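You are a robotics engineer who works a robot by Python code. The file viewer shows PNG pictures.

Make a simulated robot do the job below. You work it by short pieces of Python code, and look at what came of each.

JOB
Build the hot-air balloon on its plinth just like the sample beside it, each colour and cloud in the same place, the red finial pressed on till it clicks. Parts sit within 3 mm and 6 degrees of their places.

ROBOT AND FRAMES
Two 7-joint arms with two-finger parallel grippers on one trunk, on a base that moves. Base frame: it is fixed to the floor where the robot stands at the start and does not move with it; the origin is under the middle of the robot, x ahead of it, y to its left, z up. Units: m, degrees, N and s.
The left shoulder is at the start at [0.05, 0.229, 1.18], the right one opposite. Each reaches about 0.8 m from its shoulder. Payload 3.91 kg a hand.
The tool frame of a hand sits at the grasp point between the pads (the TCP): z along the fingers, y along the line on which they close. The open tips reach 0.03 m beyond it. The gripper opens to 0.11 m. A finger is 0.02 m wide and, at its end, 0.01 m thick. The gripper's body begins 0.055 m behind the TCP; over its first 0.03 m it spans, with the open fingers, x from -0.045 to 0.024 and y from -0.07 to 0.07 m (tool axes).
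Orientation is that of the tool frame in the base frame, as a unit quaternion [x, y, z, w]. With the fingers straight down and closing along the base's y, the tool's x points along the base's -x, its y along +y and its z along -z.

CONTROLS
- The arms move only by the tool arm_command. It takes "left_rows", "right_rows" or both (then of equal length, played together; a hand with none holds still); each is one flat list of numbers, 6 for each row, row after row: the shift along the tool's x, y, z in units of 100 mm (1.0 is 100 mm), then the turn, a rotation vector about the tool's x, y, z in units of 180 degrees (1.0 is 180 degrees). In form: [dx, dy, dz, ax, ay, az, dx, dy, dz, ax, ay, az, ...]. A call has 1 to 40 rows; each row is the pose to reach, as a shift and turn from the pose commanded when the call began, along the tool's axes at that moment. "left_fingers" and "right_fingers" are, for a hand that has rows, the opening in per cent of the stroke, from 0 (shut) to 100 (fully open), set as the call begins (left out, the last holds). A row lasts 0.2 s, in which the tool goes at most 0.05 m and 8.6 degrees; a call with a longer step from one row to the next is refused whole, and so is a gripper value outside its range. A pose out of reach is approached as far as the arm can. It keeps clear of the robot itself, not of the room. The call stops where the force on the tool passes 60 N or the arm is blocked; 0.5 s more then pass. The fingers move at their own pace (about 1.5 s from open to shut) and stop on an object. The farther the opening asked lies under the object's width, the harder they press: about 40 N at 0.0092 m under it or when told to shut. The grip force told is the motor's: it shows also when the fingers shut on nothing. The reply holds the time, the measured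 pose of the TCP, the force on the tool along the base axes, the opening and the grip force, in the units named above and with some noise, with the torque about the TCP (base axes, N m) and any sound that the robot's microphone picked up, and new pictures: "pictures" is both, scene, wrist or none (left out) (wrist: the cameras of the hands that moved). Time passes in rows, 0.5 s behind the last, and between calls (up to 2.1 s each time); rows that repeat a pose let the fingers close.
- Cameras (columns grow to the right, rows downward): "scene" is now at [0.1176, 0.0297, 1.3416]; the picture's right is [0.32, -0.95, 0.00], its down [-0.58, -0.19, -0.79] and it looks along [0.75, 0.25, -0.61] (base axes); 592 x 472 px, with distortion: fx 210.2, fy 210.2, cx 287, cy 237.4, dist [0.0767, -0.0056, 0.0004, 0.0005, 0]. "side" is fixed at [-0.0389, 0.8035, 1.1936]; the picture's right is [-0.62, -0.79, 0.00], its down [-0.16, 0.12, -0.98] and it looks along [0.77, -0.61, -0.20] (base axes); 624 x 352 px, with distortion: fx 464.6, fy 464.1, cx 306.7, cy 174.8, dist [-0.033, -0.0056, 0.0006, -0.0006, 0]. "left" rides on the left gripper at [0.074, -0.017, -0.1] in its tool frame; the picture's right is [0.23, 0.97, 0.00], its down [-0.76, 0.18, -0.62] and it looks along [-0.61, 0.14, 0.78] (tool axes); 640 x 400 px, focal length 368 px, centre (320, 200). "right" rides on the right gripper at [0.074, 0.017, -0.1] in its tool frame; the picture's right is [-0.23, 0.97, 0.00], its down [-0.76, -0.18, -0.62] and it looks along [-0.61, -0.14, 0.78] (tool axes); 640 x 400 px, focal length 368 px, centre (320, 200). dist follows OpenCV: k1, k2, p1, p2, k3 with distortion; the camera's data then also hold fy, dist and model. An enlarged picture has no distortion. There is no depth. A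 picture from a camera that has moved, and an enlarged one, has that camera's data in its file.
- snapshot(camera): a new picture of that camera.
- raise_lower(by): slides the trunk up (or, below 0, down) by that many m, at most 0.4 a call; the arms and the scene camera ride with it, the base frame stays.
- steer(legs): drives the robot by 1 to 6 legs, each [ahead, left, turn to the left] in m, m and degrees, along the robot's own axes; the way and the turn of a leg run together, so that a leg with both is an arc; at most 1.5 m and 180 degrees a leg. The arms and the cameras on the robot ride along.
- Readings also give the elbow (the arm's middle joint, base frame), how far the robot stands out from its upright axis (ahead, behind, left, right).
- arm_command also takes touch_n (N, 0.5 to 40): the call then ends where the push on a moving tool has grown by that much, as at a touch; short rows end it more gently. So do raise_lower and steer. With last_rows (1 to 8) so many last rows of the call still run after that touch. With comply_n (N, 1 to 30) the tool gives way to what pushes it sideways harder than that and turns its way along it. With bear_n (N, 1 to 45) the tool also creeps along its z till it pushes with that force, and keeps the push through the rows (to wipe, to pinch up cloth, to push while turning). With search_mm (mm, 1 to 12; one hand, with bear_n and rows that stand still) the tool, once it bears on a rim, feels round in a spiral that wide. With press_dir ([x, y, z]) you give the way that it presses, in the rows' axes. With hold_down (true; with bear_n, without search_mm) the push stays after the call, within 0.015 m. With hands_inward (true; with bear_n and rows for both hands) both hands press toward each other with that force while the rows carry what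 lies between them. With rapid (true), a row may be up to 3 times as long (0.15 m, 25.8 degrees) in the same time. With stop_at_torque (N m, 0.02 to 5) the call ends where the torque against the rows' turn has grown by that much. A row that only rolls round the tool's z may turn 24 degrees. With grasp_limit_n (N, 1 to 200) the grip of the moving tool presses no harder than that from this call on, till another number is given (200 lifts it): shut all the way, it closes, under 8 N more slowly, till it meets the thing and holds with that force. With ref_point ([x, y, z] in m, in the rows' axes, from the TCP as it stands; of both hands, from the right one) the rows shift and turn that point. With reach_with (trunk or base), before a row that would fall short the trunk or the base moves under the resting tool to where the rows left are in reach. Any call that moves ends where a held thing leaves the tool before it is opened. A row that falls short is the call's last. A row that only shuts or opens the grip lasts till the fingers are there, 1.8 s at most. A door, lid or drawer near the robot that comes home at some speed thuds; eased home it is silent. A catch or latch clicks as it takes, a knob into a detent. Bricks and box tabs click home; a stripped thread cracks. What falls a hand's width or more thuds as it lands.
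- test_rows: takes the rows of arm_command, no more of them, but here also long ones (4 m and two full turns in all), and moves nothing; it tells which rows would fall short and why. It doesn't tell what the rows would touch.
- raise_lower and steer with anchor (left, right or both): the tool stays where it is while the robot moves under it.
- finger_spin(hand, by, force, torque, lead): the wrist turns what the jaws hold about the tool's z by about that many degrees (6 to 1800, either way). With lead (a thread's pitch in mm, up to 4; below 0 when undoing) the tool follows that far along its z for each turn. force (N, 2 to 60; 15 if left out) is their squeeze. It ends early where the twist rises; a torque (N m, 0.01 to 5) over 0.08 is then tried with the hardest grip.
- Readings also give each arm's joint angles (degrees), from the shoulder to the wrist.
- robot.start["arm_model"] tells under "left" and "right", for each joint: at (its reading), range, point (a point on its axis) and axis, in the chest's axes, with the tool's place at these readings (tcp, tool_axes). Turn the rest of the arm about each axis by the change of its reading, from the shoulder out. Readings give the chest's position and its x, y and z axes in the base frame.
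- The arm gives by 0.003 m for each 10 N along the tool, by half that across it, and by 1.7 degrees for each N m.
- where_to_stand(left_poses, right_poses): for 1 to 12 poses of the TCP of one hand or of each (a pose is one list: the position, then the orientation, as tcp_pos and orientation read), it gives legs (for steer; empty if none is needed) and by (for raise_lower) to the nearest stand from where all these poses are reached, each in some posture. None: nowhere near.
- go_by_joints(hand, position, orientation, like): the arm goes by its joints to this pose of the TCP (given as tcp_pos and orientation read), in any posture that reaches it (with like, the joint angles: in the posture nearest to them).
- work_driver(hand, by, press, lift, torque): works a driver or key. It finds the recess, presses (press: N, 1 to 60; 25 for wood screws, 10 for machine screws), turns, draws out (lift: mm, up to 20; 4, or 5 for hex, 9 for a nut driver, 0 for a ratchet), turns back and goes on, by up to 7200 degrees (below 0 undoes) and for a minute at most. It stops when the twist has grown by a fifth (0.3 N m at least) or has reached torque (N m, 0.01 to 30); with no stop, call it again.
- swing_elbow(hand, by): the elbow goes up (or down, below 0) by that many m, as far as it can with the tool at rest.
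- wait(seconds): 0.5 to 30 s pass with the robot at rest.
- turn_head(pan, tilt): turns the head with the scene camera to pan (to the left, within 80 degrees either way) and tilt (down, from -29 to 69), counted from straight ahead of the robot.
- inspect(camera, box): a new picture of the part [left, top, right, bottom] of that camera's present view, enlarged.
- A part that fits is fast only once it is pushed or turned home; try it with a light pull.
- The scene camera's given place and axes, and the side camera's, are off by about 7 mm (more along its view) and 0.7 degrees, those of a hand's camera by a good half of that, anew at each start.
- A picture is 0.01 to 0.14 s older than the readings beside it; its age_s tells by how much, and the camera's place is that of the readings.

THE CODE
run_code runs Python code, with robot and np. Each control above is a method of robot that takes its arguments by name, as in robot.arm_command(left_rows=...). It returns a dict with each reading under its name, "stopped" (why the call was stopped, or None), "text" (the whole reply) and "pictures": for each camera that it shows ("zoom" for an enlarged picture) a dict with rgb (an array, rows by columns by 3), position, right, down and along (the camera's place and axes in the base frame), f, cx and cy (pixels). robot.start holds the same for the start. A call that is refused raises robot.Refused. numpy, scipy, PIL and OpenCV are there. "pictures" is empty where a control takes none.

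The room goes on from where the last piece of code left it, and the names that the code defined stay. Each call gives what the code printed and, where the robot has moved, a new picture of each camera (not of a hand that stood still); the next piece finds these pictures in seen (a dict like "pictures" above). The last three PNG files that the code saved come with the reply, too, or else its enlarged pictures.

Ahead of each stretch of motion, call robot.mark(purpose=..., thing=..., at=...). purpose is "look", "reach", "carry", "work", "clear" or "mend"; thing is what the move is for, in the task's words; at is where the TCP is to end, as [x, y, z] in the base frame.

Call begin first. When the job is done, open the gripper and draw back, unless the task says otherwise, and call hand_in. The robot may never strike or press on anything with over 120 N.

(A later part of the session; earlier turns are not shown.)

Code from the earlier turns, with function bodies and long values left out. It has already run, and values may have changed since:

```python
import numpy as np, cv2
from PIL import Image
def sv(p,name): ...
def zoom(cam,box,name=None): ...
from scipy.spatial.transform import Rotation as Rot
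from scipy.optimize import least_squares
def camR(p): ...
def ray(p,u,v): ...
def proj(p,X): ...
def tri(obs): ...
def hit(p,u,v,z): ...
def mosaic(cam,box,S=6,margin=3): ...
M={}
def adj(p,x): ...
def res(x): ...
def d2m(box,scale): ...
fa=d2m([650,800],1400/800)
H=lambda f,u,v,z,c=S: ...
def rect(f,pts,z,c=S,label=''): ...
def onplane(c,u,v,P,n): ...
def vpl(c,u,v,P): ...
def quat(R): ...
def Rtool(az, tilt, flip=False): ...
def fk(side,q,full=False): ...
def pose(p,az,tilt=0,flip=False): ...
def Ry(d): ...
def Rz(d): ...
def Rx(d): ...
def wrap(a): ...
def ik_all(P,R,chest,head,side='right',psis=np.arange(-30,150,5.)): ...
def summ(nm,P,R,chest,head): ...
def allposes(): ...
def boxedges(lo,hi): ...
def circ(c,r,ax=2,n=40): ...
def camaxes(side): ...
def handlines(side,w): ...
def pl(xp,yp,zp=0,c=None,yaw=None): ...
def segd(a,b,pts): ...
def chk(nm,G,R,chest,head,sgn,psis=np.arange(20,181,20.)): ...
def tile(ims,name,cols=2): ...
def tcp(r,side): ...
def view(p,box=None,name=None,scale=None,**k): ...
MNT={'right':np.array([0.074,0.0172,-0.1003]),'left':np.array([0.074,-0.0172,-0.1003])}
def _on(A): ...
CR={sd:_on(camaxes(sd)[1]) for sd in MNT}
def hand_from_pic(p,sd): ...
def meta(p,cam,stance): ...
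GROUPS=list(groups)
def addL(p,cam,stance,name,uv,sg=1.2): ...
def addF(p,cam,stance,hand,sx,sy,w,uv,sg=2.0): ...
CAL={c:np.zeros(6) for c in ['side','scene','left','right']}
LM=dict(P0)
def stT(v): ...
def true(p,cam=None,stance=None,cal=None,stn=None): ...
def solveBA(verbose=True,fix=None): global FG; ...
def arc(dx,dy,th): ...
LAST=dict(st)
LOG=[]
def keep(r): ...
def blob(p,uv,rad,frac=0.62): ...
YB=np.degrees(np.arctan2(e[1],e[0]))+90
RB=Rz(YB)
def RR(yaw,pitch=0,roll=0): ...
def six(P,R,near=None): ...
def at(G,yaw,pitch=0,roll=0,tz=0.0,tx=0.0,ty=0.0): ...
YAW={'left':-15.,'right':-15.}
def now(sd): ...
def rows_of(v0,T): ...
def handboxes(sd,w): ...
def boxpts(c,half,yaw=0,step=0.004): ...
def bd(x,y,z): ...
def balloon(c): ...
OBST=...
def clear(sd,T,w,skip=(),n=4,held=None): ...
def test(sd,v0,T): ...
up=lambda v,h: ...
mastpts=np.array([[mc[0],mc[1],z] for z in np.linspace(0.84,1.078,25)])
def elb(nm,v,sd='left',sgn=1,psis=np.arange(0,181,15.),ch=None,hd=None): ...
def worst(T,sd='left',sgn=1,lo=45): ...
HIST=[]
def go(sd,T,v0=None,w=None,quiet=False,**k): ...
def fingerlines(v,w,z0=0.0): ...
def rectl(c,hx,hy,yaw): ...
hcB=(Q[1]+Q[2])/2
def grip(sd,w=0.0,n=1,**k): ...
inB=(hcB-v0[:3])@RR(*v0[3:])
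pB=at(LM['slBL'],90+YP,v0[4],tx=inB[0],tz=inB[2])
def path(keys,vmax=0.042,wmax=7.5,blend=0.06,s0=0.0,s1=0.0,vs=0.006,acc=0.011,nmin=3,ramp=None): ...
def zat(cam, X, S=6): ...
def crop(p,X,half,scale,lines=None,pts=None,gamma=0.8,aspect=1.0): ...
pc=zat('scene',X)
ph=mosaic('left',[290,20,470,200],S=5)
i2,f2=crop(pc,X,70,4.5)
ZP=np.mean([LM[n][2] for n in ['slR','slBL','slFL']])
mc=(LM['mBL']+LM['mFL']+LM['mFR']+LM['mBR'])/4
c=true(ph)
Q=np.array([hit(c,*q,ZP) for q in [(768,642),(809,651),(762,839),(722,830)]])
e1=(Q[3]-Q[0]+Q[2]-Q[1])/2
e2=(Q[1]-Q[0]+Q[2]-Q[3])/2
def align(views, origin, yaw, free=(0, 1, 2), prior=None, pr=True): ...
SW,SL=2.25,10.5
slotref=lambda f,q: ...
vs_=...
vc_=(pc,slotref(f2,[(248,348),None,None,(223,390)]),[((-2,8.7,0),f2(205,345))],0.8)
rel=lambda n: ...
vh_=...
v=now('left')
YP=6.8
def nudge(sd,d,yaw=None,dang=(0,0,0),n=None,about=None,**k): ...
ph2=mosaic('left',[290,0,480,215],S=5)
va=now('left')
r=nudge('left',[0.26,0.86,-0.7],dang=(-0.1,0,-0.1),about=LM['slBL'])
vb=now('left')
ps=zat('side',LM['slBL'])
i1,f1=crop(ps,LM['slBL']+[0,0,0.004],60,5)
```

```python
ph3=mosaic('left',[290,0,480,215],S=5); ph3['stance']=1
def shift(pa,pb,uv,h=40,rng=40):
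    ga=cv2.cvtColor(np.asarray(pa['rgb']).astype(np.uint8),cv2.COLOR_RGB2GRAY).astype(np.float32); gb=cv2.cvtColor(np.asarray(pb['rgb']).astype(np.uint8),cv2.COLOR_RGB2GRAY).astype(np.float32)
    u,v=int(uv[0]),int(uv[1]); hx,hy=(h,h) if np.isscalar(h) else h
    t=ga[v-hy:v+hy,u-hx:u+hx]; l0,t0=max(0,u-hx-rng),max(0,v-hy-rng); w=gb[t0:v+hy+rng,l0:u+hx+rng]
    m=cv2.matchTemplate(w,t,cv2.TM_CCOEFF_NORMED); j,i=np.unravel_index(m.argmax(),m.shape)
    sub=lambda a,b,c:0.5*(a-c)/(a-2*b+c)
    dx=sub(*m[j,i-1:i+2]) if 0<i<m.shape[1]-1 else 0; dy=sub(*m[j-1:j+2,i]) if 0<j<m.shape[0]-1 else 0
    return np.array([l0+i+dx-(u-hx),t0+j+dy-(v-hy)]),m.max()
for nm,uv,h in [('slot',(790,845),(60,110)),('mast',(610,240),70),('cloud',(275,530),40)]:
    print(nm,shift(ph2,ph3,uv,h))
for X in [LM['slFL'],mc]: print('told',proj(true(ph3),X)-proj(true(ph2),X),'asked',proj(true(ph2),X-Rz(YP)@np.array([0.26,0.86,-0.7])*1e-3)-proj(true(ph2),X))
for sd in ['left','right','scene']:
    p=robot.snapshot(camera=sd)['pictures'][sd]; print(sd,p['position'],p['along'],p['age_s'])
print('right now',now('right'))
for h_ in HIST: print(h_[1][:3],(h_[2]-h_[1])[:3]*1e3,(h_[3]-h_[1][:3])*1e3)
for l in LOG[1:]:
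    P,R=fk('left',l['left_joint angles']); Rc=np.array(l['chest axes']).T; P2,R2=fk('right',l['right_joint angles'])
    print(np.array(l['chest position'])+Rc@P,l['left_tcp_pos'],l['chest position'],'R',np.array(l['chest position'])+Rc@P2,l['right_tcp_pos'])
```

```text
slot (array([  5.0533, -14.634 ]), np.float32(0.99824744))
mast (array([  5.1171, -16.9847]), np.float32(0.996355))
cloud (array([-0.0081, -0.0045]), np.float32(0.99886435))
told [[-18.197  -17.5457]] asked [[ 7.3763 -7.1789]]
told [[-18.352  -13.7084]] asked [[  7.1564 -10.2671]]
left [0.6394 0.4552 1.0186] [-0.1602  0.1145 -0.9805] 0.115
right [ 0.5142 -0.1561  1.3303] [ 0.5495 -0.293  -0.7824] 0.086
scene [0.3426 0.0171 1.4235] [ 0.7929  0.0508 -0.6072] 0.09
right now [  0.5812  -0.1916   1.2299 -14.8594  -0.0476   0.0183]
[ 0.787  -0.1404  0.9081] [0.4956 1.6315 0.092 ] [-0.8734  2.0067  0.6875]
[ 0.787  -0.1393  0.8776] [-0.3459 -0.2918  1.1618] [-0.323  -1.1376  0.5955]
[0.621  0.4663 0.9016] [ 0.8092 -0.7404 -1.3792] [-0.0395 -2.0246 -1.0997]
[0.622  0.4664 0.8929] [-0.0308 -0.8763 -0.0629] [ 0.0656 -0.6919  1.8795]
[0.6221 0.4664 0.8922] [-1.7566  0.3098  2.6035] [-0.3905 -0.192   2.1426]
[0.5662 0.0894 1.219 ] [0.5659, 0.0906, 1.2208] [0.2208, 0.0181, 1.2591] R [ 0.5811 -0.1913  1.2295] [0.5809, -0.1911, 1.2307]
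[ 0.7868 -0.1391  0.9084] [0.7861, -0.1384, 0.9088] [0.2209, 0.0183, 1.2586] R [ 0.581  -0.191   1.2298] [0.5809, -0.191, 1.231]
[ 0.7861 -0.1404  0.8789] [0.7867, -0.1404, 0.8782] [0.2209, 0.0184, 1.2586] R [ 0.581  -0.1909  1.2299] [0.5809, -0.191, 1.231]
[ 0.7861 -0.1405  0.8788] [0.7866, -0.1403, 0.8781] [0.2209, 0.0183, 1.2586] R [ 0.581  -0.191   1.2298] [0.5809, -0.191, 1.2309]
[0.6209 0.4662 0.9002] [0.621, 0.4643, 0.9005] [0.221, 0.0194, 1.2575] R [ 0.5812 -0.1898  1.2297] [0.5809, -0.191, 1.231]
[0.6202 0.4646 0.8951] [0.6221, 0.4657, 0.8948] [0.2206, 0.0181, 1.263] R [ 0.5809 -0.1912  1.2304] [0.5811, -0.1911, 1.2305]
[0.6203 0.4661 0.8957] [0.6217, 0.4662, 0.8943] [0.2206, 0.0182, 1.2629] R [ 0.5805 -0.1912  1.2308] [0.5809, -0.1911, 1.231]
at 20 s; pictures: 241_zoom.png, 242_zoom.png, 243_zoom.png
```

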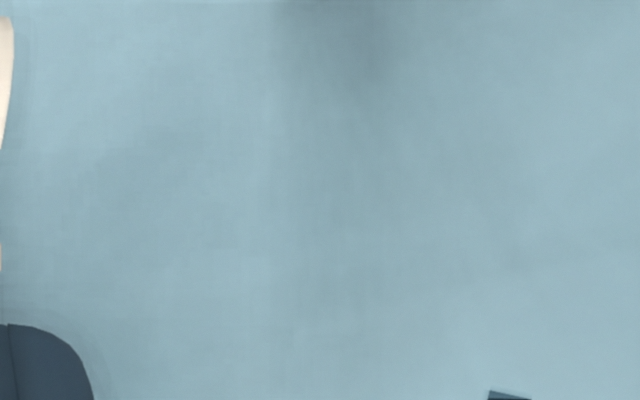

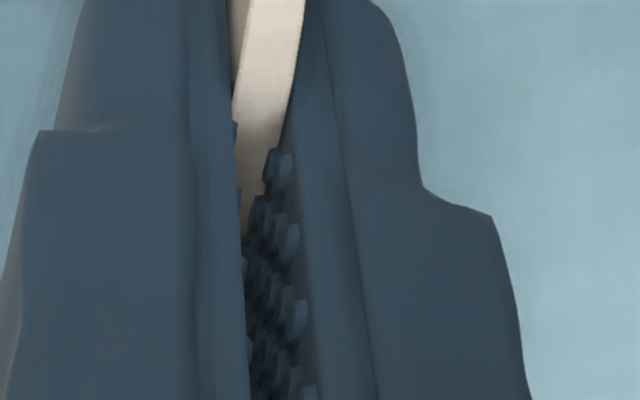

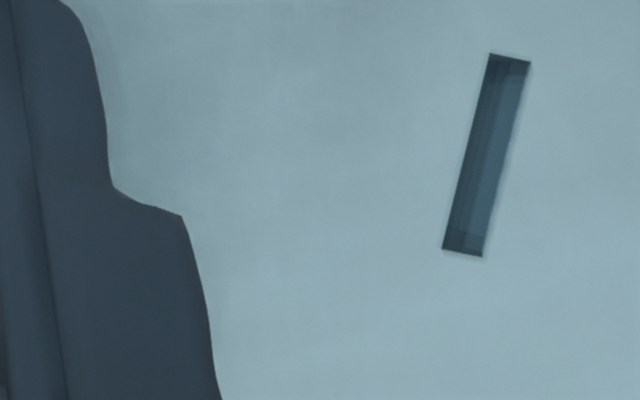

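```python
class Trk:
    def __init__(s,v):
        s.P=np.array(v[:3],float); s.R=RR(*v[3:]); s.yaw=v[3]; s.C=np.diag([0.003**2]*3+[0.005**2]*3); s.res=[]; s.last=None
    def v(s):
        v=six(s.P,s.R,near=s.yaw); s.yaw=v[3]; return v
    def rel(s,dp,dR,yaw=None):
        s.P=s.P+s.R@dp; s.R=_on(s.R@dR)
        if yaw is not None: s.yaw=yaw
    def loosen(s,d,sg):
        d=np.array(d)/np.linalg.norm(d); s.C[:3,:3]+=np.outer(d,d)*sg**2
    def meas(s,P,R,sp=0.001,sr=0.0025):
        z=np.r_[P-s.P,Rot.from_matrix(R@s.R.T).as_rotvec()]; Hm=np.eye(6); p=s.P-np.array([0.65,0.15,1.0])
        Hm[:3,3:]=-np.array([[0,-p[2],p[1]],[p[2],0,-p[0]],[-p[1],p[0],0]])
        K=s.C@Hm.T@np.linalg.inv(Hm@s.C@Hm.T+np.diag([sp**2]*3+[sr**2]*3)); x=K@z; s.C=(np.eye(6)-K@Hm)@s.C
        s.P=s.P+Hm[:3]@x; s.R=Rot.from_rotvec(x[3:]).as_matrix()@s.R; s.res.append(z); return z
starts=[np.array([0.5679,0.0902,1.2187,-14.9821,-0.0682,-0.0031]),HIST[0][2],np.array([0.7866,-0.1395,0.8787,95.0092,-30.1039,-0.1779]),HIST[2][2],HIST[3][2]]
logs=[LOG[2],LOG[3],LOG[5],LOG[6],LOG[7]]
tk=Trk(starts[0]); tk.meas(starts[0][:3],RR(*starts[0][3:])); tk.meas(*tcp(LOG[1],'left')); chain=[]
for a,h_,l in zip(starts,HIST,logs):
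    Ra=RR(*a[3:]); dp,dR=Ra.T@(h_[1][:3]-a[:3]),Ra.T@RR(*h_[1][3:]); tk.rel(dp,dR,h_[1][3]); chain.append((dp,dR))
    z1=tk.meas(h_[2][:3],RR(*h_[2][3:])); z2=tk.meas(*tcp(l,'left'))
    print((z1[:3]*1e3).round(1),np.degrees(z1[3:]).round(2),(z2[:3]*1e3).round(1),np.degrees(z2[3:]).round(2))
TK={'left':tk}; print(tk.v(),np.sqrt(np.diag(tk.C)))
rv=now('right'); TK['right']=Trk(rv); TK['right'].meas(rv[:3],RR(*rv[3:])); TK['right'].meas(*tcp(LAST,'right'))
vs_=(ps,slotref(f1,[(133,409),None,(473,323),(179,434)]),[((-2,10,1.5),f1(172,383)),((-2,-10,1.5),f1(459,281)),((-2,8.7,0),f1(190,408)),((-2,-8.7,0),f1(446,307)),((2,10,1.5),f1(136,366)),((-2,10,12),f1(168,208)),((-2,-10,12),f1(453,101))],0.6)
def movedview(vw,pa,pb,hs):
    ref=[(X,np.array(uv)+shift(pa,pb,uv,h,rng=130)[0]) for (X,uv),h in zip(vw[1],hs)]
    return (pb,ref,[(X,np.array(uv)+[pb['cx']-pa['cx'],pb['cy']-pa['cy']]) for X,uv in vw[2]],vw[3])
rel=lambda n:(LM[n]-LM['slBL'])@Rz(YP)*1e3
vh_=(ph,[(rel('slFL'),np.mean([(768,642),(809,651),(762,839),(722,830)],0)),(rel('mBL'),(555,200)),(rel('mFL'),(630,218))],vh_[2],1.5)
vh3=movedview(vh_,ph,ph3,[(60,110),40,40]); print(vh3[1])
d=align([vs_,vh3],LM['slBL'],YP)
d=align([vs_],LM['slBL'],YP,prior={2:(0.75,0.3)})
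```

```text
[ 1.2  1.4 -1.1] [ 0.03 -0.09  0.33] [-1.   0.9 -0.1] [ 0.01 -0.05  0.12]
[ 0.3 -0.1  0.5] [-0.12 -0.23 -0.03] [ 0.2 -0.9 -0.2] [-0.02 -0.16  0.03]
[ 1.  -0.4 -2.5] [-0.08 -0.15 -0.18] [-0.3 -1.6 -1.5] [-0.08 -0.04 -0.05]
[ 0.6 -1.  -1.4] [-0.08  0.04 -0.11] [ 0.6 -0.7  0.8] [-0.12  0.04 -0.06]
[-1.4 -0.5  1.4] [-0.03  0.11 -0.08] [ 0.1 -1.   0.8] [-0.05  0.03  0.01]
[  0.6216   0.4671   0.8936  96.9713 -30.0885   0.0809] [0.0003 0.0003 0.0003 0.0006 0.0007 0.0006]
[(array([-66.1265,  -2.6042,  -0.0031]), array([796.9582, 829.0789])), (array([-30.4917, -51.9632,   0.0465]), array([580.7685, 268.8979])), (array([-38.5637, -51.9251,   0.0944]), array([657.7115, 287.4986]))]
offset [-0.31  0.74  1.71  0.    0.    0.  ] +- [0.1  0.09 0.13] rms 0.89 view offs [ 0.4 -0.1 17.1 -2.9]
offset [ 1.16 -0.35  0.85  0.    0.    0.  ] +- [0.58 0.41 0.3 ] rms 1.09 view offs [ 0.3 -0.1]
at 20 s; pictures: none, as the robot has not moved
```

```python
def handcam(p,sd,P,R):
    q=dict(p); Rc=R@CR[sd]; x=CAL[sd]; q['position']=P+R@MNT[sd]+Rc@x[:3]; q['right'],q['down'],q['along']=(Rc@Rot.from_rotvec(x[3:]).as_matrix()).T; return q
def inhand(v,origin,yaw):
    R=RR(*v[3:]); return R.T@(np.array(origin)-v[:3]),R.T@Rz(yaw)
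def hand_for(ih,origin,yaw,near,Rextra=np.eye(3)):
    R=Rz(yaw)@Rextra@ih[1].T; return six(np.array(origin)-R@ih[0],R,near=near)
def fit(sd,views,ih,origin,yaw,v=None,sh=(0.8,0.12),sp=(0.15,0.7,0.7,1.0,0.15,0.15),pr=True,zknown=None):
    # part priors sp are in the part's own axes (mm, deg); returns the part's offset from (origin,yaw), new in-hand pose, true hand pose
    v=TK[sd].v() if v is None else v; P_,R_=v[:3],RR(*v[3:]); Rw=Rz(yaw); C=[None if vw[0]['cam']==sd else true(vw[0]) for vw in views]
    def st_(x):
        P=P_+x[:3]*1e-3; R=Rot.from_rotvec(np.radians(x[3:6])).as_matrix()@R_
        t=ih[0]+ih[1]@x[6:9]*1e-3; Rp=ih[1]@Rot.from_rotvec(np.radians(x[9:12])).as_matrix()
        return P,R,t,Rp
    def out(x):
        P,R,t,Rp=st_(x); return np.r_[(P+R@t-origin)@Rw*1e3,np.degrees(Rot.from_matrix(Rw.T@R@Rp).as_rotvec())]
    def res(x):
        P,R,t,Rp=st_(x); r=[]
        for i,(c,(p,ref,part,sg)) in enumerate(zip(C,views)):
            off=x[12+2*i:14+2*i]; r+=list(off/(6. if c else 0.01)); c=c or handcam(p,sd,P,R)
            for pts,fn in [(ref,lambda X:origin+np.array(X)@Rw.T*1e-3),(part,lambda X:P+(t+np.array(X)@Rp.T*1e-3)@R.T)]:
                for X,uv in pts:
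                    q=proj(c,fn(X))+off
                    if len(q)==1: r+=list((q[0]-uv)/sg)
                    else:
                        e=q[1]-q[0]; r.append(np.cross(e,np.array(uv)-q[0])/np.linalg.norm(e)/sg)
        r+=list(x[:3]/sh[0])+list(x[3:6]/sh[1])+list(x[6:12]/np.array(sp))
        if zknown is not None: r.append((out(x)[2]-zknown)/0.05)
        return np.array(r)
    so=least_squares(res,np.zeros(12+2*len(views))); x=so.x; d=out(x)
    J=np.array([(out(x+1e-3*e)-d)/1e-3 for e in np.eye(len(x))]).T; sd_=np.sqrt(np.diag(J@np.linalg.inv(so.jac.T@so.jac)@J.T))
    if pr: print('offset',d.round(2),'+-',sd_.round(2),'| rms %.2f max %.1f'%(np.sqrt(np.mean(so.fun**2)),np.abs(so.fun).max()),'hand',x[:6].round(2),'part',x[6:12].round(2))
    P,R,t,Rp=st_(x); return d,(t,Rp),six(P,R,near=v[3])
ihB=inhand(starts[2],hcB-[0,0,0.0105],YB); ihB[0][1]=0; ihB=(ihB[0],RR(90,-30.1).T)
vh3=(ph3,vh3[1],[((2,-17,34),vh3[2][0][1]),((-2,-17,34),vh3[2][1][1])],1.2)
d,ih2,vt=fit('left',[vs_,vh3],ihB,LM['slBL'],YP)
```

```text
offset [-0.41  0.71  1.76 -0.09  0.17  0.06] +- [0.14 0.16 0.14 0.29 0.18 0.17] | rms 0.77 max 2.5 hand [-0.01  0.28  0.29 -0.05  0.02 -0.07] part [ 0.03 -0.28 -0.33 -0.06  0.07  0.01]
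at 20 s; pictures: none, as the robot has not moved
```

```python
def report(sd,r,extra=''):
    print('t %.1f stop %s | cmd'%(r['clock'],r['stopped']),TK[sd].v().round(4),extra,'| F',r[sd+'_ft_force'],'M',r[sd+'_moment'],'w',r[sd+'_grip_width'],r[sd+'_finger_force'],'| q',np.round(r[sd+'_joint angles']).astype(int),'el',np.round(r[sd+'_elbow'],3),'cz',r['chest position'][2])
    ex=[l for l in r['text'].split('\n') if not any(l.startswith(x) for x in ('clock','left_','right_','left joints','right joints','trunk','robot x','stands','chest','head'))]
    if ex: print('  >>',ex)
def go(sd,T,w=None,contact=False,**k):
    tk=TK[sd]; v0=tk.v(); T=np.array(T); a={sd+'_rows':rows_of(v0,T)}
    if w is not None: a[sd+'_fingers']=float(np.clip(w/0.11*100,0,100))
    r=keep(robot.arm_command(**a,**k)); YAW[sd]=T[-1][3]; vc=now(sd); Pm,Rm=tcp(r,sd); Pa=(Pm+vc[:3])/2
    end=T[-1]
    if r['stopped']:
        K=np.vstack([v0,T]); D=np.array([K[i]+(K[i+1]-K[i])*t for i in range(len(T)) for t in np.linspace(0,1,21)])
        j=np.argmin(np.linalg.norm(D[:,:3]-Pa,axis=1)+0.002*np.abs(wrap(D[:,3:]-vc[3:])).sum(1)*0.2); end=D[j]
        dd=D[min(j+10,len(D)-1),:3]-D[max(j-10,0),:3]
    tk.P=end[:3].copy(); tk.R=RR(*end[3:]); tk.yaw=end[3]
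    if r['stopped'] and np.linalg.norm(dd)>0: tk.loosen(dd,0.003)
    if any(x in k for x in ('search_mm','bear_n','comply_n')): tk.C[:3,:3]+=np.eye(3)*0.004**2
    moved=np.abs(T-v0).max()>1e-7 or any(x in k for x in ('search_mm','bear_n','comply_n')); sp=0.002 if contact else 0.001
    if moved:
        z1=tk.meas(vc[:3],RR(*vc[3:]),sp); z2=tk.meas(Pm,Rm,sp); ex='res %s %s'%(((z1+z2)[:3]*500).round(1),np.degrees((z1+z2)[3:]/2).round(2))
    else: ex=''
    report(sd,r,ex); return r
def sh_(v,d,yaw=None): return np.r_[v[:3]+Rz(YP if yaw is None else yaw)@np.array(d,float)*1e-3,v[3:]]
def down(v,depth,step=1.0): 
    n=int(np.ceil(abs(depth)/step)); return [sh_(v,[0,0,-depth*(i+1)/n]) for i in range(n)]
v0=TK['left'].v(); v1=sh_(v0,[0.42,-0.62,-0.4]); T=[v1,sh_(v1,[0,0,-0.4])]; T+=down(T[-1],13.0,1.0)
r=go('left',T,touch_n=4,contact=True)
ps=zat('side',LM['slBL']); i1,f1=crop(ps,LM['slBL']+[0,0,0.008],100,4); Image.fromarray(i1).save('a.png'); print('down',(TK['left'].v()[2]-v0[2])*1e3)
```

```text
t 21.4 stop stopped in row 6 (left hand): the force on the tool changed by as much as was asked; the commanded pose now lies on the row's line, as far along as the tool got | cmd [  0.6221   0.4665   0.8929  96.9686 -30.0944   0.0802] res [-0.6 -0.4  0.2] [-0.06 -0.02 -0.04] | F [-1.0, 0.1, 0.7] M [0.0, 0.01, 0.02] w 0.003 24.8 | q [  86   98 -128   83  -45   53 -110] el [0.383 0.534 1.252] cz 1.2629
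  >> ["stopped in row 6 (left hand): the force on the tool changed by as much as was asked; the commanded pose now lies on the row's line, as far along as the tool got"]
down -0.7126458257001866
at 21 s; pictures: scene, side, a.png
```

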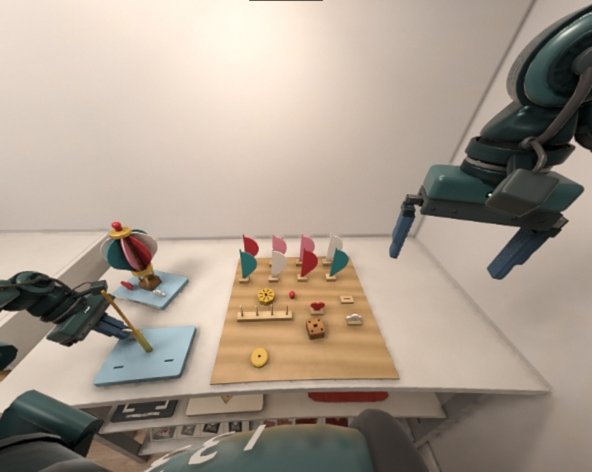

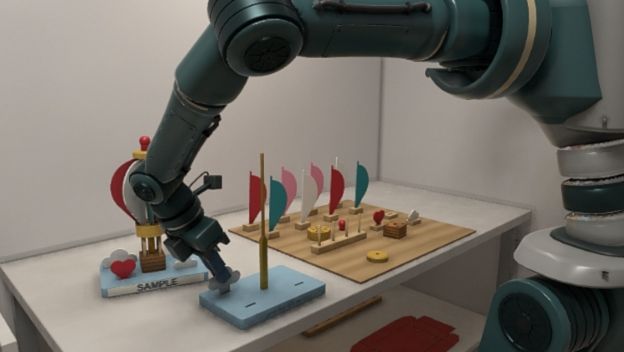

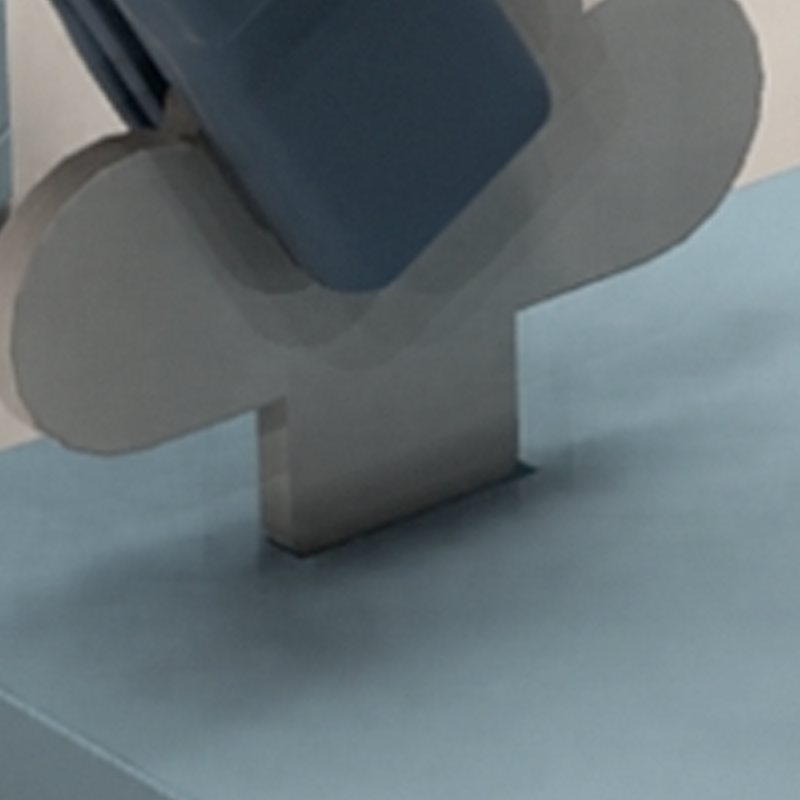

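```python
ph4=mosaic('left',[290,0,480,215],S=5); ph4['stance']=1
vh4=movedview(vh3,ph3,ph4,[(60,110),40,40]); print([np.round(a[1]-b[1],1) for a,b in zip(vh4[1],vh3[1])],shift(ph3,ph4,(275,530),40))
vs4=(ps,slotref(f1,[None,None,(541,468),(303,560)]),[((-2,10,12),f1(287,396)),((-2,-10,12),f1(516,311)),([(-2,-10,12),(-2,-10,2)],f1(519,455)),([(2,10,12),(2,10,2)],f1(262,520))],0.6)
d,ih3,vt=fit('left',[vs4,vh4],ih2,LM['slBL'],YP,sh=(1.5,0.12),sp=(0.05,0.1,0.1,0.2,0.1,0.1))
i1,f1b=crop(ps,LM['slBL']+[0,0,0.003],50,9,gamma=0.6); Image.fromarray(i1).save('a.png')
```

```text
[array([13.8, -0.9]), array([13. , -5.3]), array([13.7, -5.1])] (array([ 0.025 , -0.0457]), np.float32(0.998362))
offset [ 0.38  1.    0.5  -0.08  0.11  0.06] +- [0.11 0.12 0.16 0.18 0.14 0.13] | rms 0.36 max 1.1 hand [ 0.21  1.24 -0.25  0.01 -0.03 -0.09] part [-0.   -0.03  0.01 -0.03  0.01  0.01]
at 21 s; pictures: a.png
```

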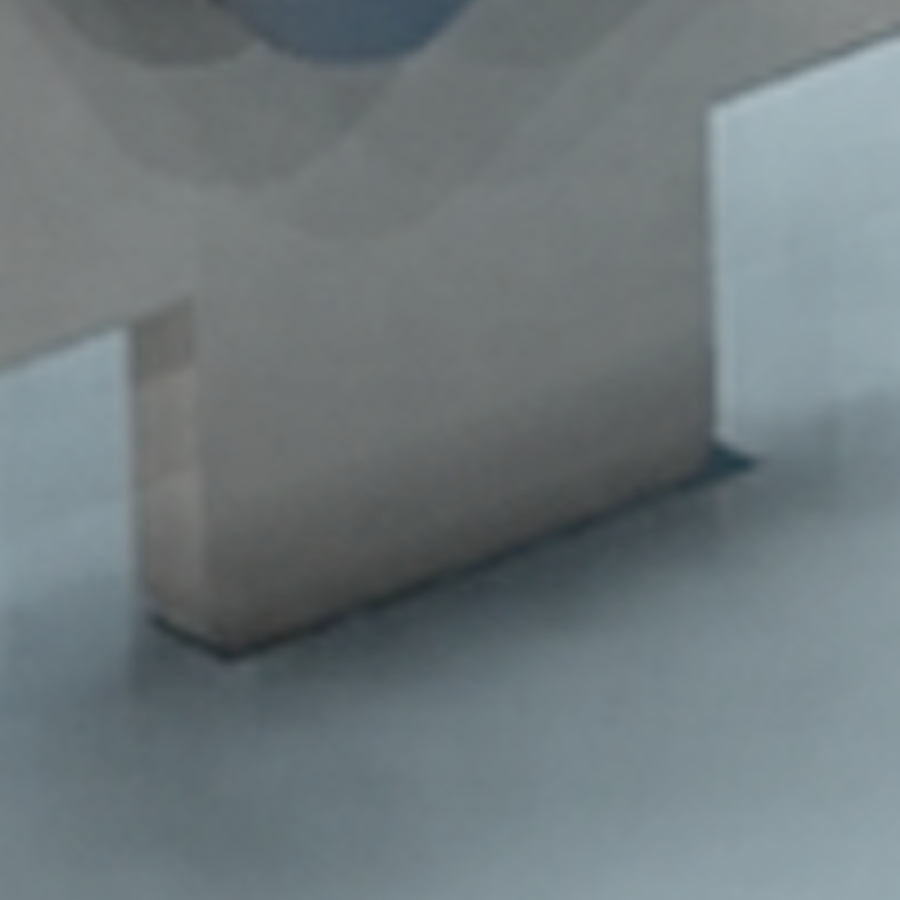

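```python
def feel(sd,mm=2,n=8,rows=2,**k):
    v=TK[sd].v(); R=RR(*v[3:]); return go(sd,[v]*rows,bear_n=n,search_mm=mm,press_dir=[float(x) for x in R.T@np.array([0,0,-1.])],contact=True,**k)
robot.mark(purpose='work',thing='big cloud',at=[float(x) for x in pB[:3]])
v0=TK['left'].v(); r=feel('left',2,8)
ps=zat('side',LM['slBL']); i1,f1=crop(ps,LM['slBL']+[0,0,0.008],110,3.5); Image.fromarray(i1).save('a.png'); print('down',(TK['left'].v()-v0)[:3]*1e3)
```

```text
t 39.5 stop None | cmd [  0.6212   0.4663   0.8817  96.886  -30.1109   0.0347] res [-0.5 -0.  -7.2] [-0.16 -0.38 -0.68] | F [1.9, -1.1, 5.8] M [-0.1, -0.11, 0.03] w 0.003 24.8 | q [  80   95 -125   82  -40   51 -114] el [0.392 0.533 1.252] cz 1.2629
  >> ['the left tool went since the first touch: [-0.0005, -0.0001, -0.0001]']
down [ -0.8155  -0.2049 -11.1519]
at 40 s; pictures: scene, left, side, a.png
```

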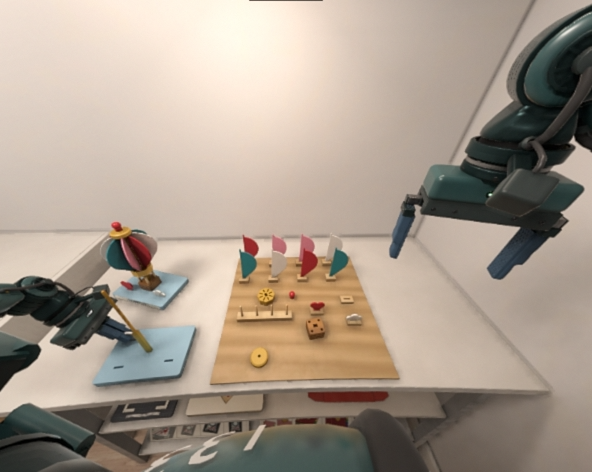

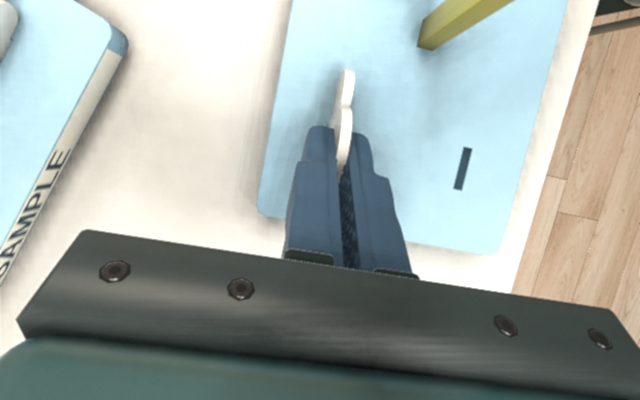

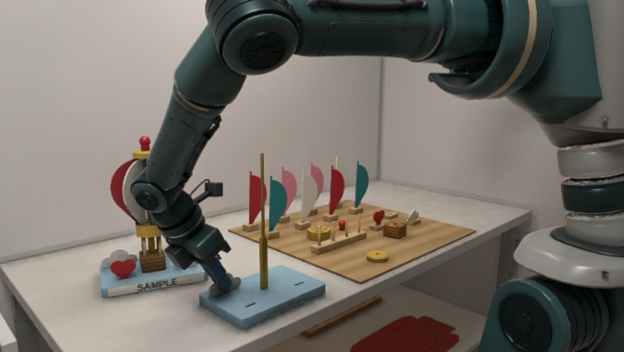

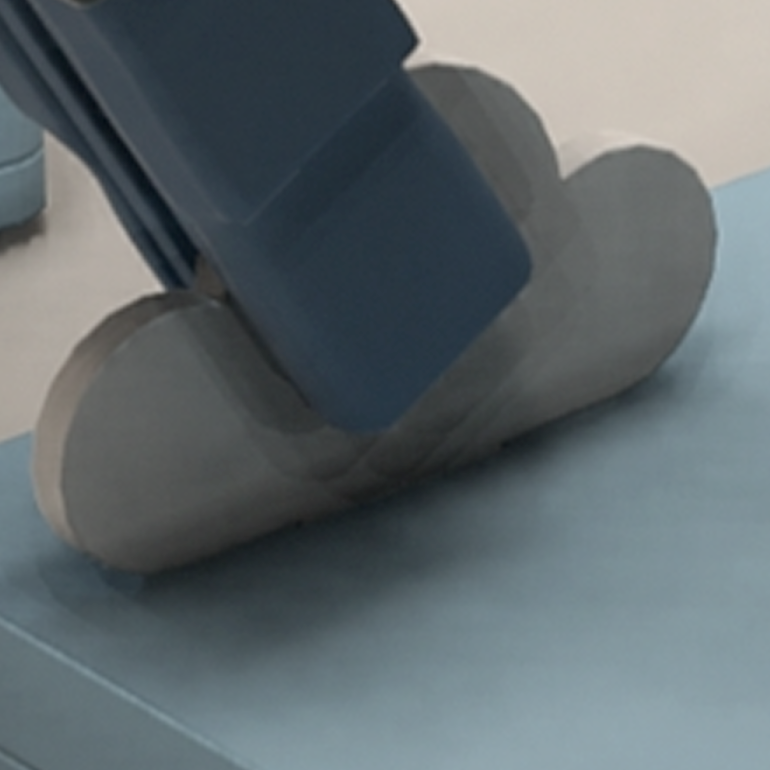

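```python
def grip(sd,w=0.0,n=1,**k): return go(sd,[TK[sd].v()]*n,w=w,**k)
del OBST['big']; OBST['bigP']=boxpts(LM['slBL']+[0,0,0.019],[0.002,0.033,0.019],YP)
HC={'h':(LM['HhFL']+LM['HhFR'])/2+RB[:,0]*0.012,'s':(LM['HsFL']+LM['HsFR'])/2+RB[:,0]*0.012}; print(HC)
gH=at(HC['h']+RB@np.array([0,0.005,0.026]),90+YB,-30,tz=0.02)
v0=TK['left'].v()
robot.mark(purpose='clear',thing='big cloud',at=[float(x) for x in up(v0,0.06)[:3]])
r=grip('left',0.02)
v0=TK['left'].v(); T=path([v0,up(v0,0.29),up(gH,0.29)+[-0.03,0.1,0,0,0,0],up(gH,0.15),up(gH,0.03)],blend=[0.08,0.12,0.06],s0=0.004)
print(len(T),worst(T,lo=80),clear('left',T,0.02))
robot.mark(purpose='reach',thing='heart',at=[float(x) for x in gH[:3]])
if min(worst(T,lo=80))>90: r=go('left',T)
```

```text
{'h': array([ 0.7394, -0.0546,  0.8352]), 's': array([ 0.7139, -0.1626,  0.8353])}
t 40.7 stop None | cmd [  0.6212   0.4663   0.8817  96.886  -30.1109   0.0347]  | F [-0.1, -0.4, 0.1] M [-0.02, -0.02, 0.0] w 0.0196 0.1 | q [  79   95 -125   82  -40   51 -114] el [0.392 0.533 1.252] cz 1.2629
28 [166, 167, 168, 175, 189, 210, 235, 260, 275, 270, 257, 245, 236, 227, 218, 208, 196, 181, 164, 149, 135, 124, 113, 103, 95, 91, 89, 88] ['bigP-tip 7', 'heart-tip 9', 'plinth-tip 17', 'basket-tip 29']
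at 41 s; pictures: scene, left, side
```

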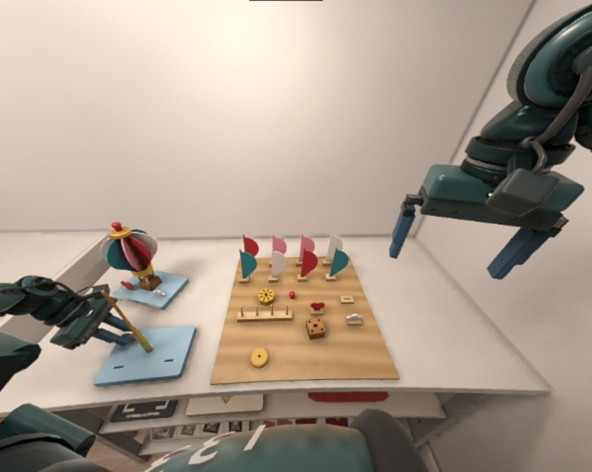

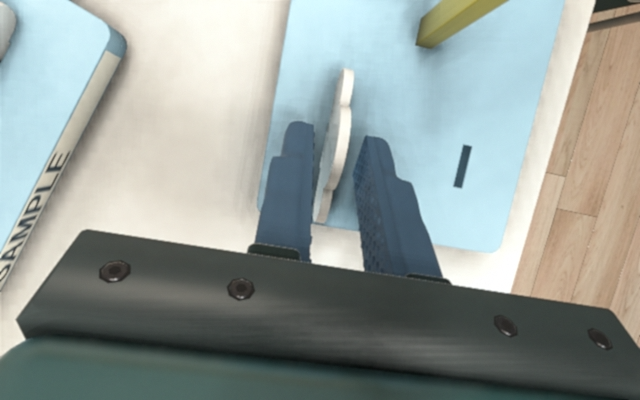

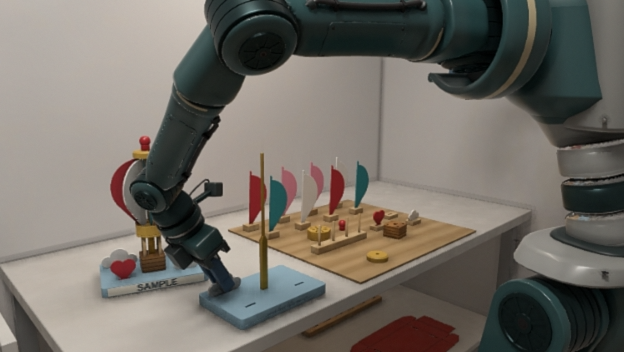

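```python
r=go('left',T)
print('elbow-mast',np.linalg.norm(mastpts-np.array(r['left_elbow']),axis=1).min())
v=TK['left'].v(); m=mosaic('left',[270,60,490,270],S=5); m['stance']=1; M['l_heart']=m; c=handcam(m,'left',v[:3],RR(*v[3:]))
L=[rectl(HC['h'],0.012,0.02,YB)]
view(m,name='a.png',scale=1,lines=[proj(c,l) for l in L],pts=proj(c,[LM[n] for n in ['hBL','hBR','hFL','hFR','bask']]),gamma=0.8,grid=100)
```

```text
t 46.7 stop None | cmd [  0.7378  -0.039    0.9028  95.3041 -29.9715   0.0272] res [ 0.   0.5 -4.8] [ 0.06  0.2  -0.2 ] | F [0.2, 1.1, -0.3] M [0.01, -0.02, -0.02] w 0.0196 0.0 | q [ 65  34 -89  85 -98  47 -22] el [0.605 0.316 1.147] cz 1.2618
elbow-mast 0.10105074025602553
at 47 s; pictures: scene, left, side, a.png
```

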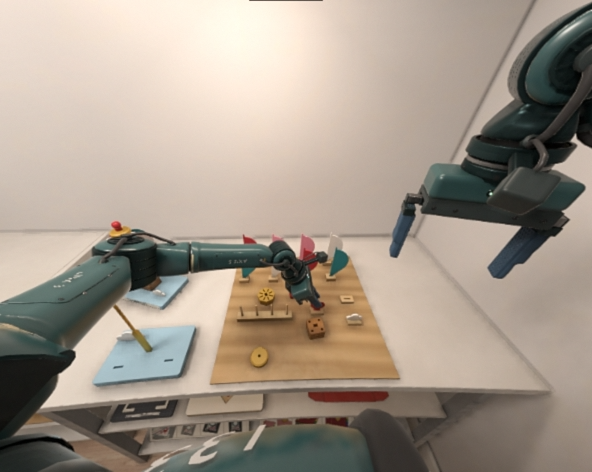

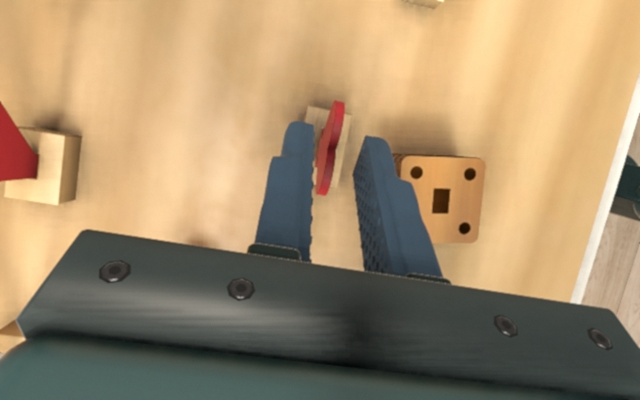

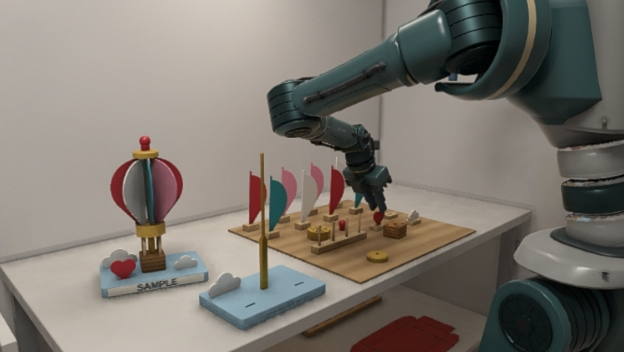

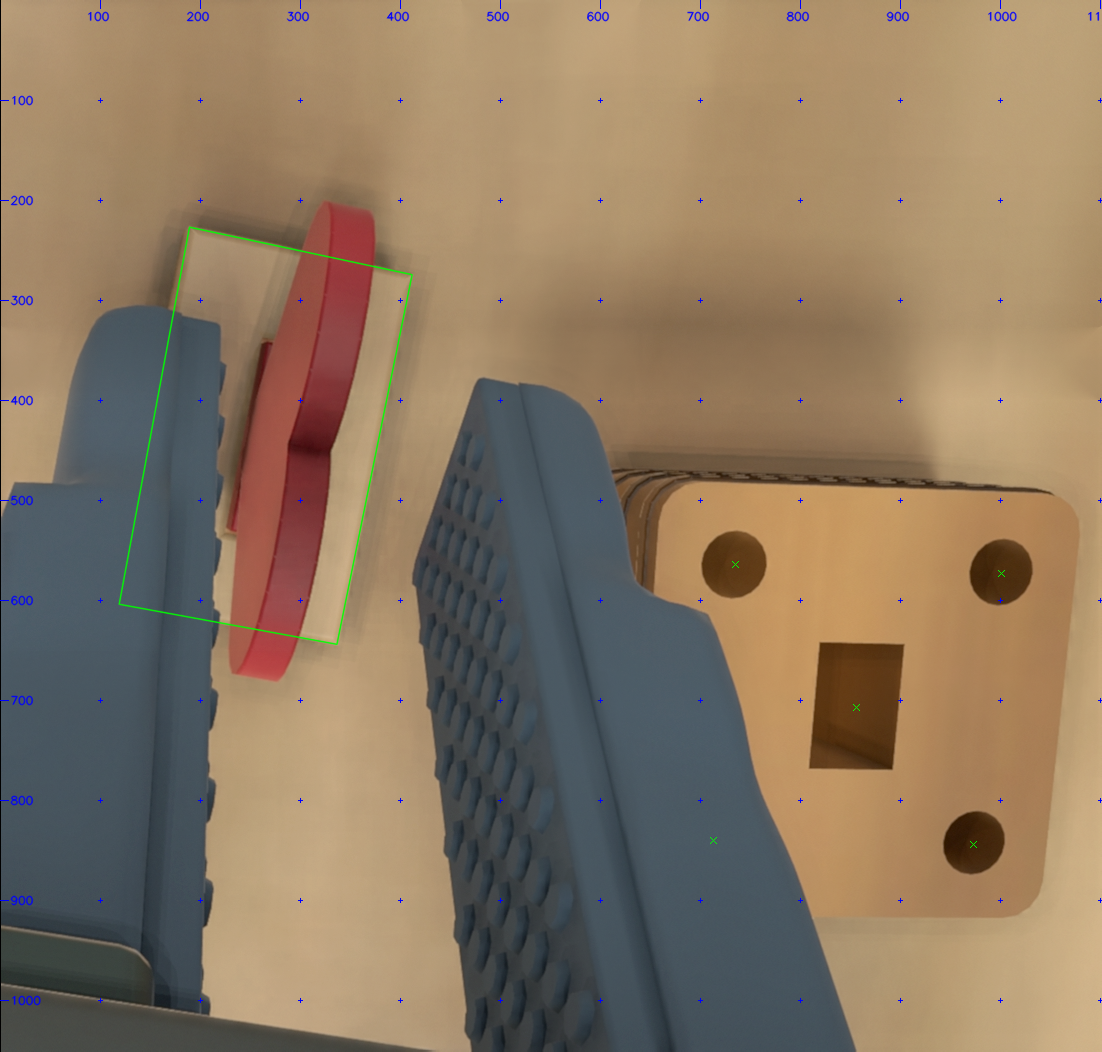

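```python
for n,uv in dict(hBR=(734,565),hFR=(1001,572),hFL=(974,843)).items():
    b=blob(m,uv,42); print(n,b,proj(c,LM[n])[0])
Q=np.array([hit(c,*q,LM['hBR'][2]) for q in [(820,642),(905,644),(893,770),(809,768)]]); e1=(Q[1]-Q[0]+Q[2]-Q[3])/2; e2=(Q[3]-Q[0]+Q[2]-Q[1])/2; print('basket hole',np.linalg.norm(e1),np.linalg.norm(e2),np.degrees(np.arctan2(e2[1],e2[0]))-90)
N=np.array([hit(c,*q,HC['h'][2]+0.033) for q in [(288,443),(331,452)]]); print('notch',(N-HC['h'])@RB*1e3)
r=go('left',path([TK['left'].v(),gH],vmax=0.012,acc=0.006))
r=grip('left',0.0)
ihH=inhand(TK['left'].v(),HC['h']-[0,0,0.0107],YB); print(ihH); ihH[0][1]=0; ihH=(ihH[0],RR(90,-30).T)
mh=mosaic('left',[290,60,400,200],S=5); mh['stance']=1
view(mh,name='a.png',scale=1,grid=100,gamma=0.8)
```

```text
hBR [733.5089 564.0751] [734.6605 564.39  ]
hFR [1000.5838  571.6676] [1001.2312  572.7779]
hFL [973.4141 842.1842] [972.623  843.6519]
basket hole 0.008975768965754588 0.012965945272149925 14.172499648970856
notch [[ 1.7395  0.0509 33.    ]
 [-2.1923  0.0905 33.    ]]
t 48.0 stop None | cmd [  0.7374  -0.0395   0.8792  95.2998 -29.9967   0.0235] res [-1.1  0.2  1.3] [ 0.06  0.22 -0.24] | F [0.2, 0.6, -0.4] M [-0.04, -0.01, -0.04] w 0.0196 0.0 | q [ 63  33 -89  82 -99  45 -24] el [0.601 0.312 1.136] cz 1.2618
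t 49.4 stop None | cmd [  0.7374  -0.0395   0.8792  95.2998 -29.9967   0.0235]  | F [-0.6, -0.3, 0.4] M [0.02, -0.01, 0.02] w 0.0028 24.3 | q [ 63  33 -89  82 -99  45 -24] el [0.601 0.312 1.136] cz 1.2618
(array([-0.0142, -0.0006,  0.055 ]), array([[-0.0001, -0.8661,  0.4999],
       [-1.    ,  0.0003,  0.0004],
       [-0.0005, -0.4999, -0.8661]]))
at 49 s; pictures: scene, left, side, a.png
```

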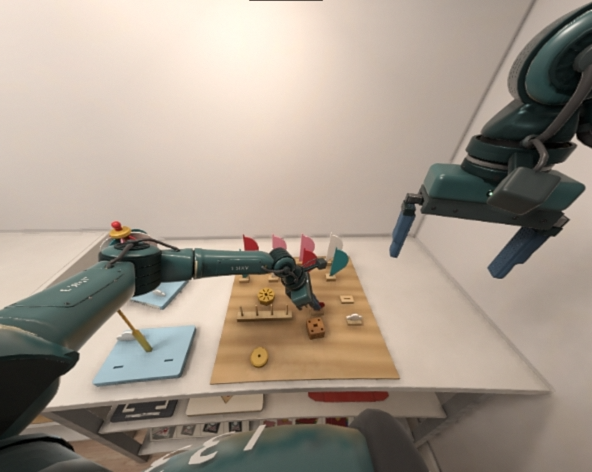

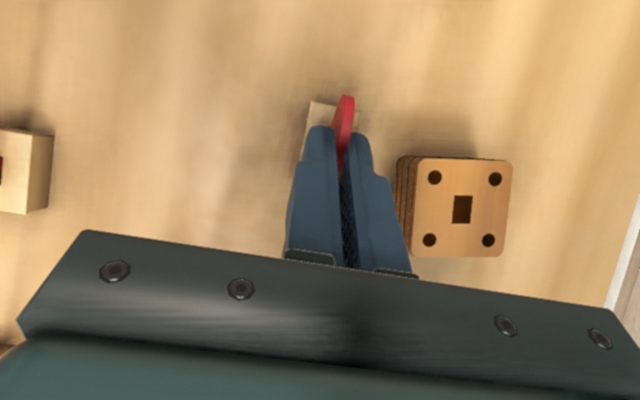

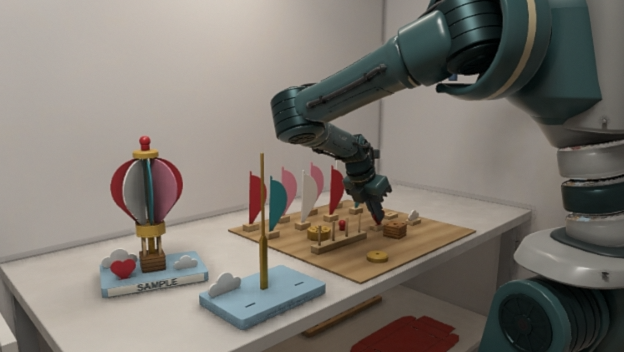

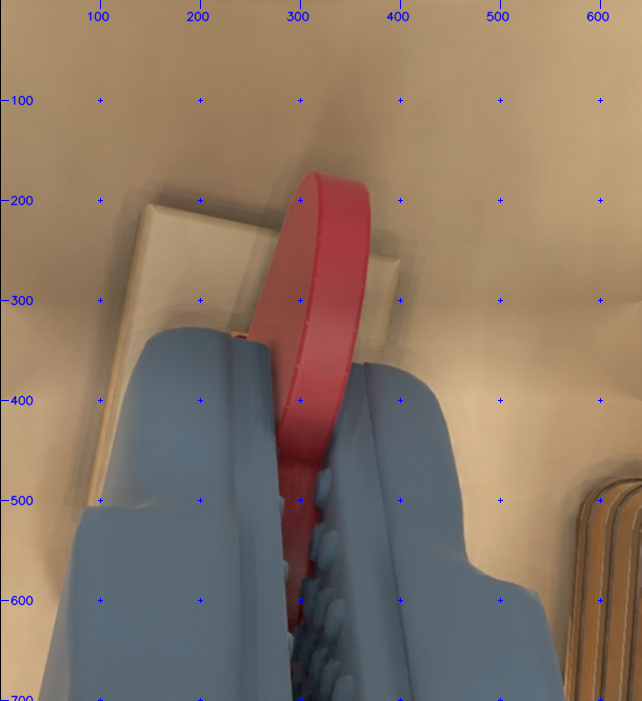

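```python
del OBST['heart']
v0=TK['left'].v(); pH=hand_for(ihH,LM['slFL'],YP,97)
T=path([v0,up(v0,0.16),up(v0,0.30)+[-0.04,0.1,0,0,0,0],up(pH,0.29),up(pH,0.004)],blend=[0.06,0.12,0.08],s0=0.012,s1=0.004)
print(len(T),worst(T,lo=85),clear('left',T[4:],0.004,held=([-0.03,-0.002,0.0],[0.02,0.002,0.06])))
robot.mark(purpose='carry',thing='heart',at=[float(x) for x in up(pH,-0.011)[:3]])
r=go('left',T)
v=TK['left'].v(); ps=zat('side',LM['slFL']); pc=zat('scene',LM['slFL']); ph=mosaic('left',[200,0,420,200],S=5); ph['stance']=1
X=LM['slFL']+[0,0,0.006]; i1,f1=crop(ps,X,60,5); i2,f2=crop(pc,X,60,5); tile([i1,i2],'a.png')
c=handcam(ph,'left',v[:3],RR(*v[3:])); view(ph,name='b.png',scale=1,grid=100,lines=[proj(c,rectl(LM['slR'],0.00235,0.01035,YP)),proj(c,rectl(mc,0.004,0.006,YP))])
```

```text
30 [95, 96, 97, 101, 110, 125, 139, 152, 165, 182, 198, 214, 228, 238, 246, 254, 261, 269, 281, 291, 284, 259, 229, 203, 184, 173, 169, 169, 169, 169] ['plinth-held 0', 'mast-held 31', 'basket-held 47', 'holderh-held 48']
t 55.8 stop None | cmd [  0.5557   0.4555   0.8964  96.8233 -30.0042   0.0053] res [-2.8  0.6 -0.4] [-0.02  0.07  0.01] | F [0.7, 0.1, -0.3] M [0.01, 0.0, -0.04] w 0.0028 24.9 | q [  97  114 -133   96  -61   56 -103] el [0.297 0.535 1.239] cz 1.2635
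at 56 s; pictures: scene, left, side, a.png, b.png
```

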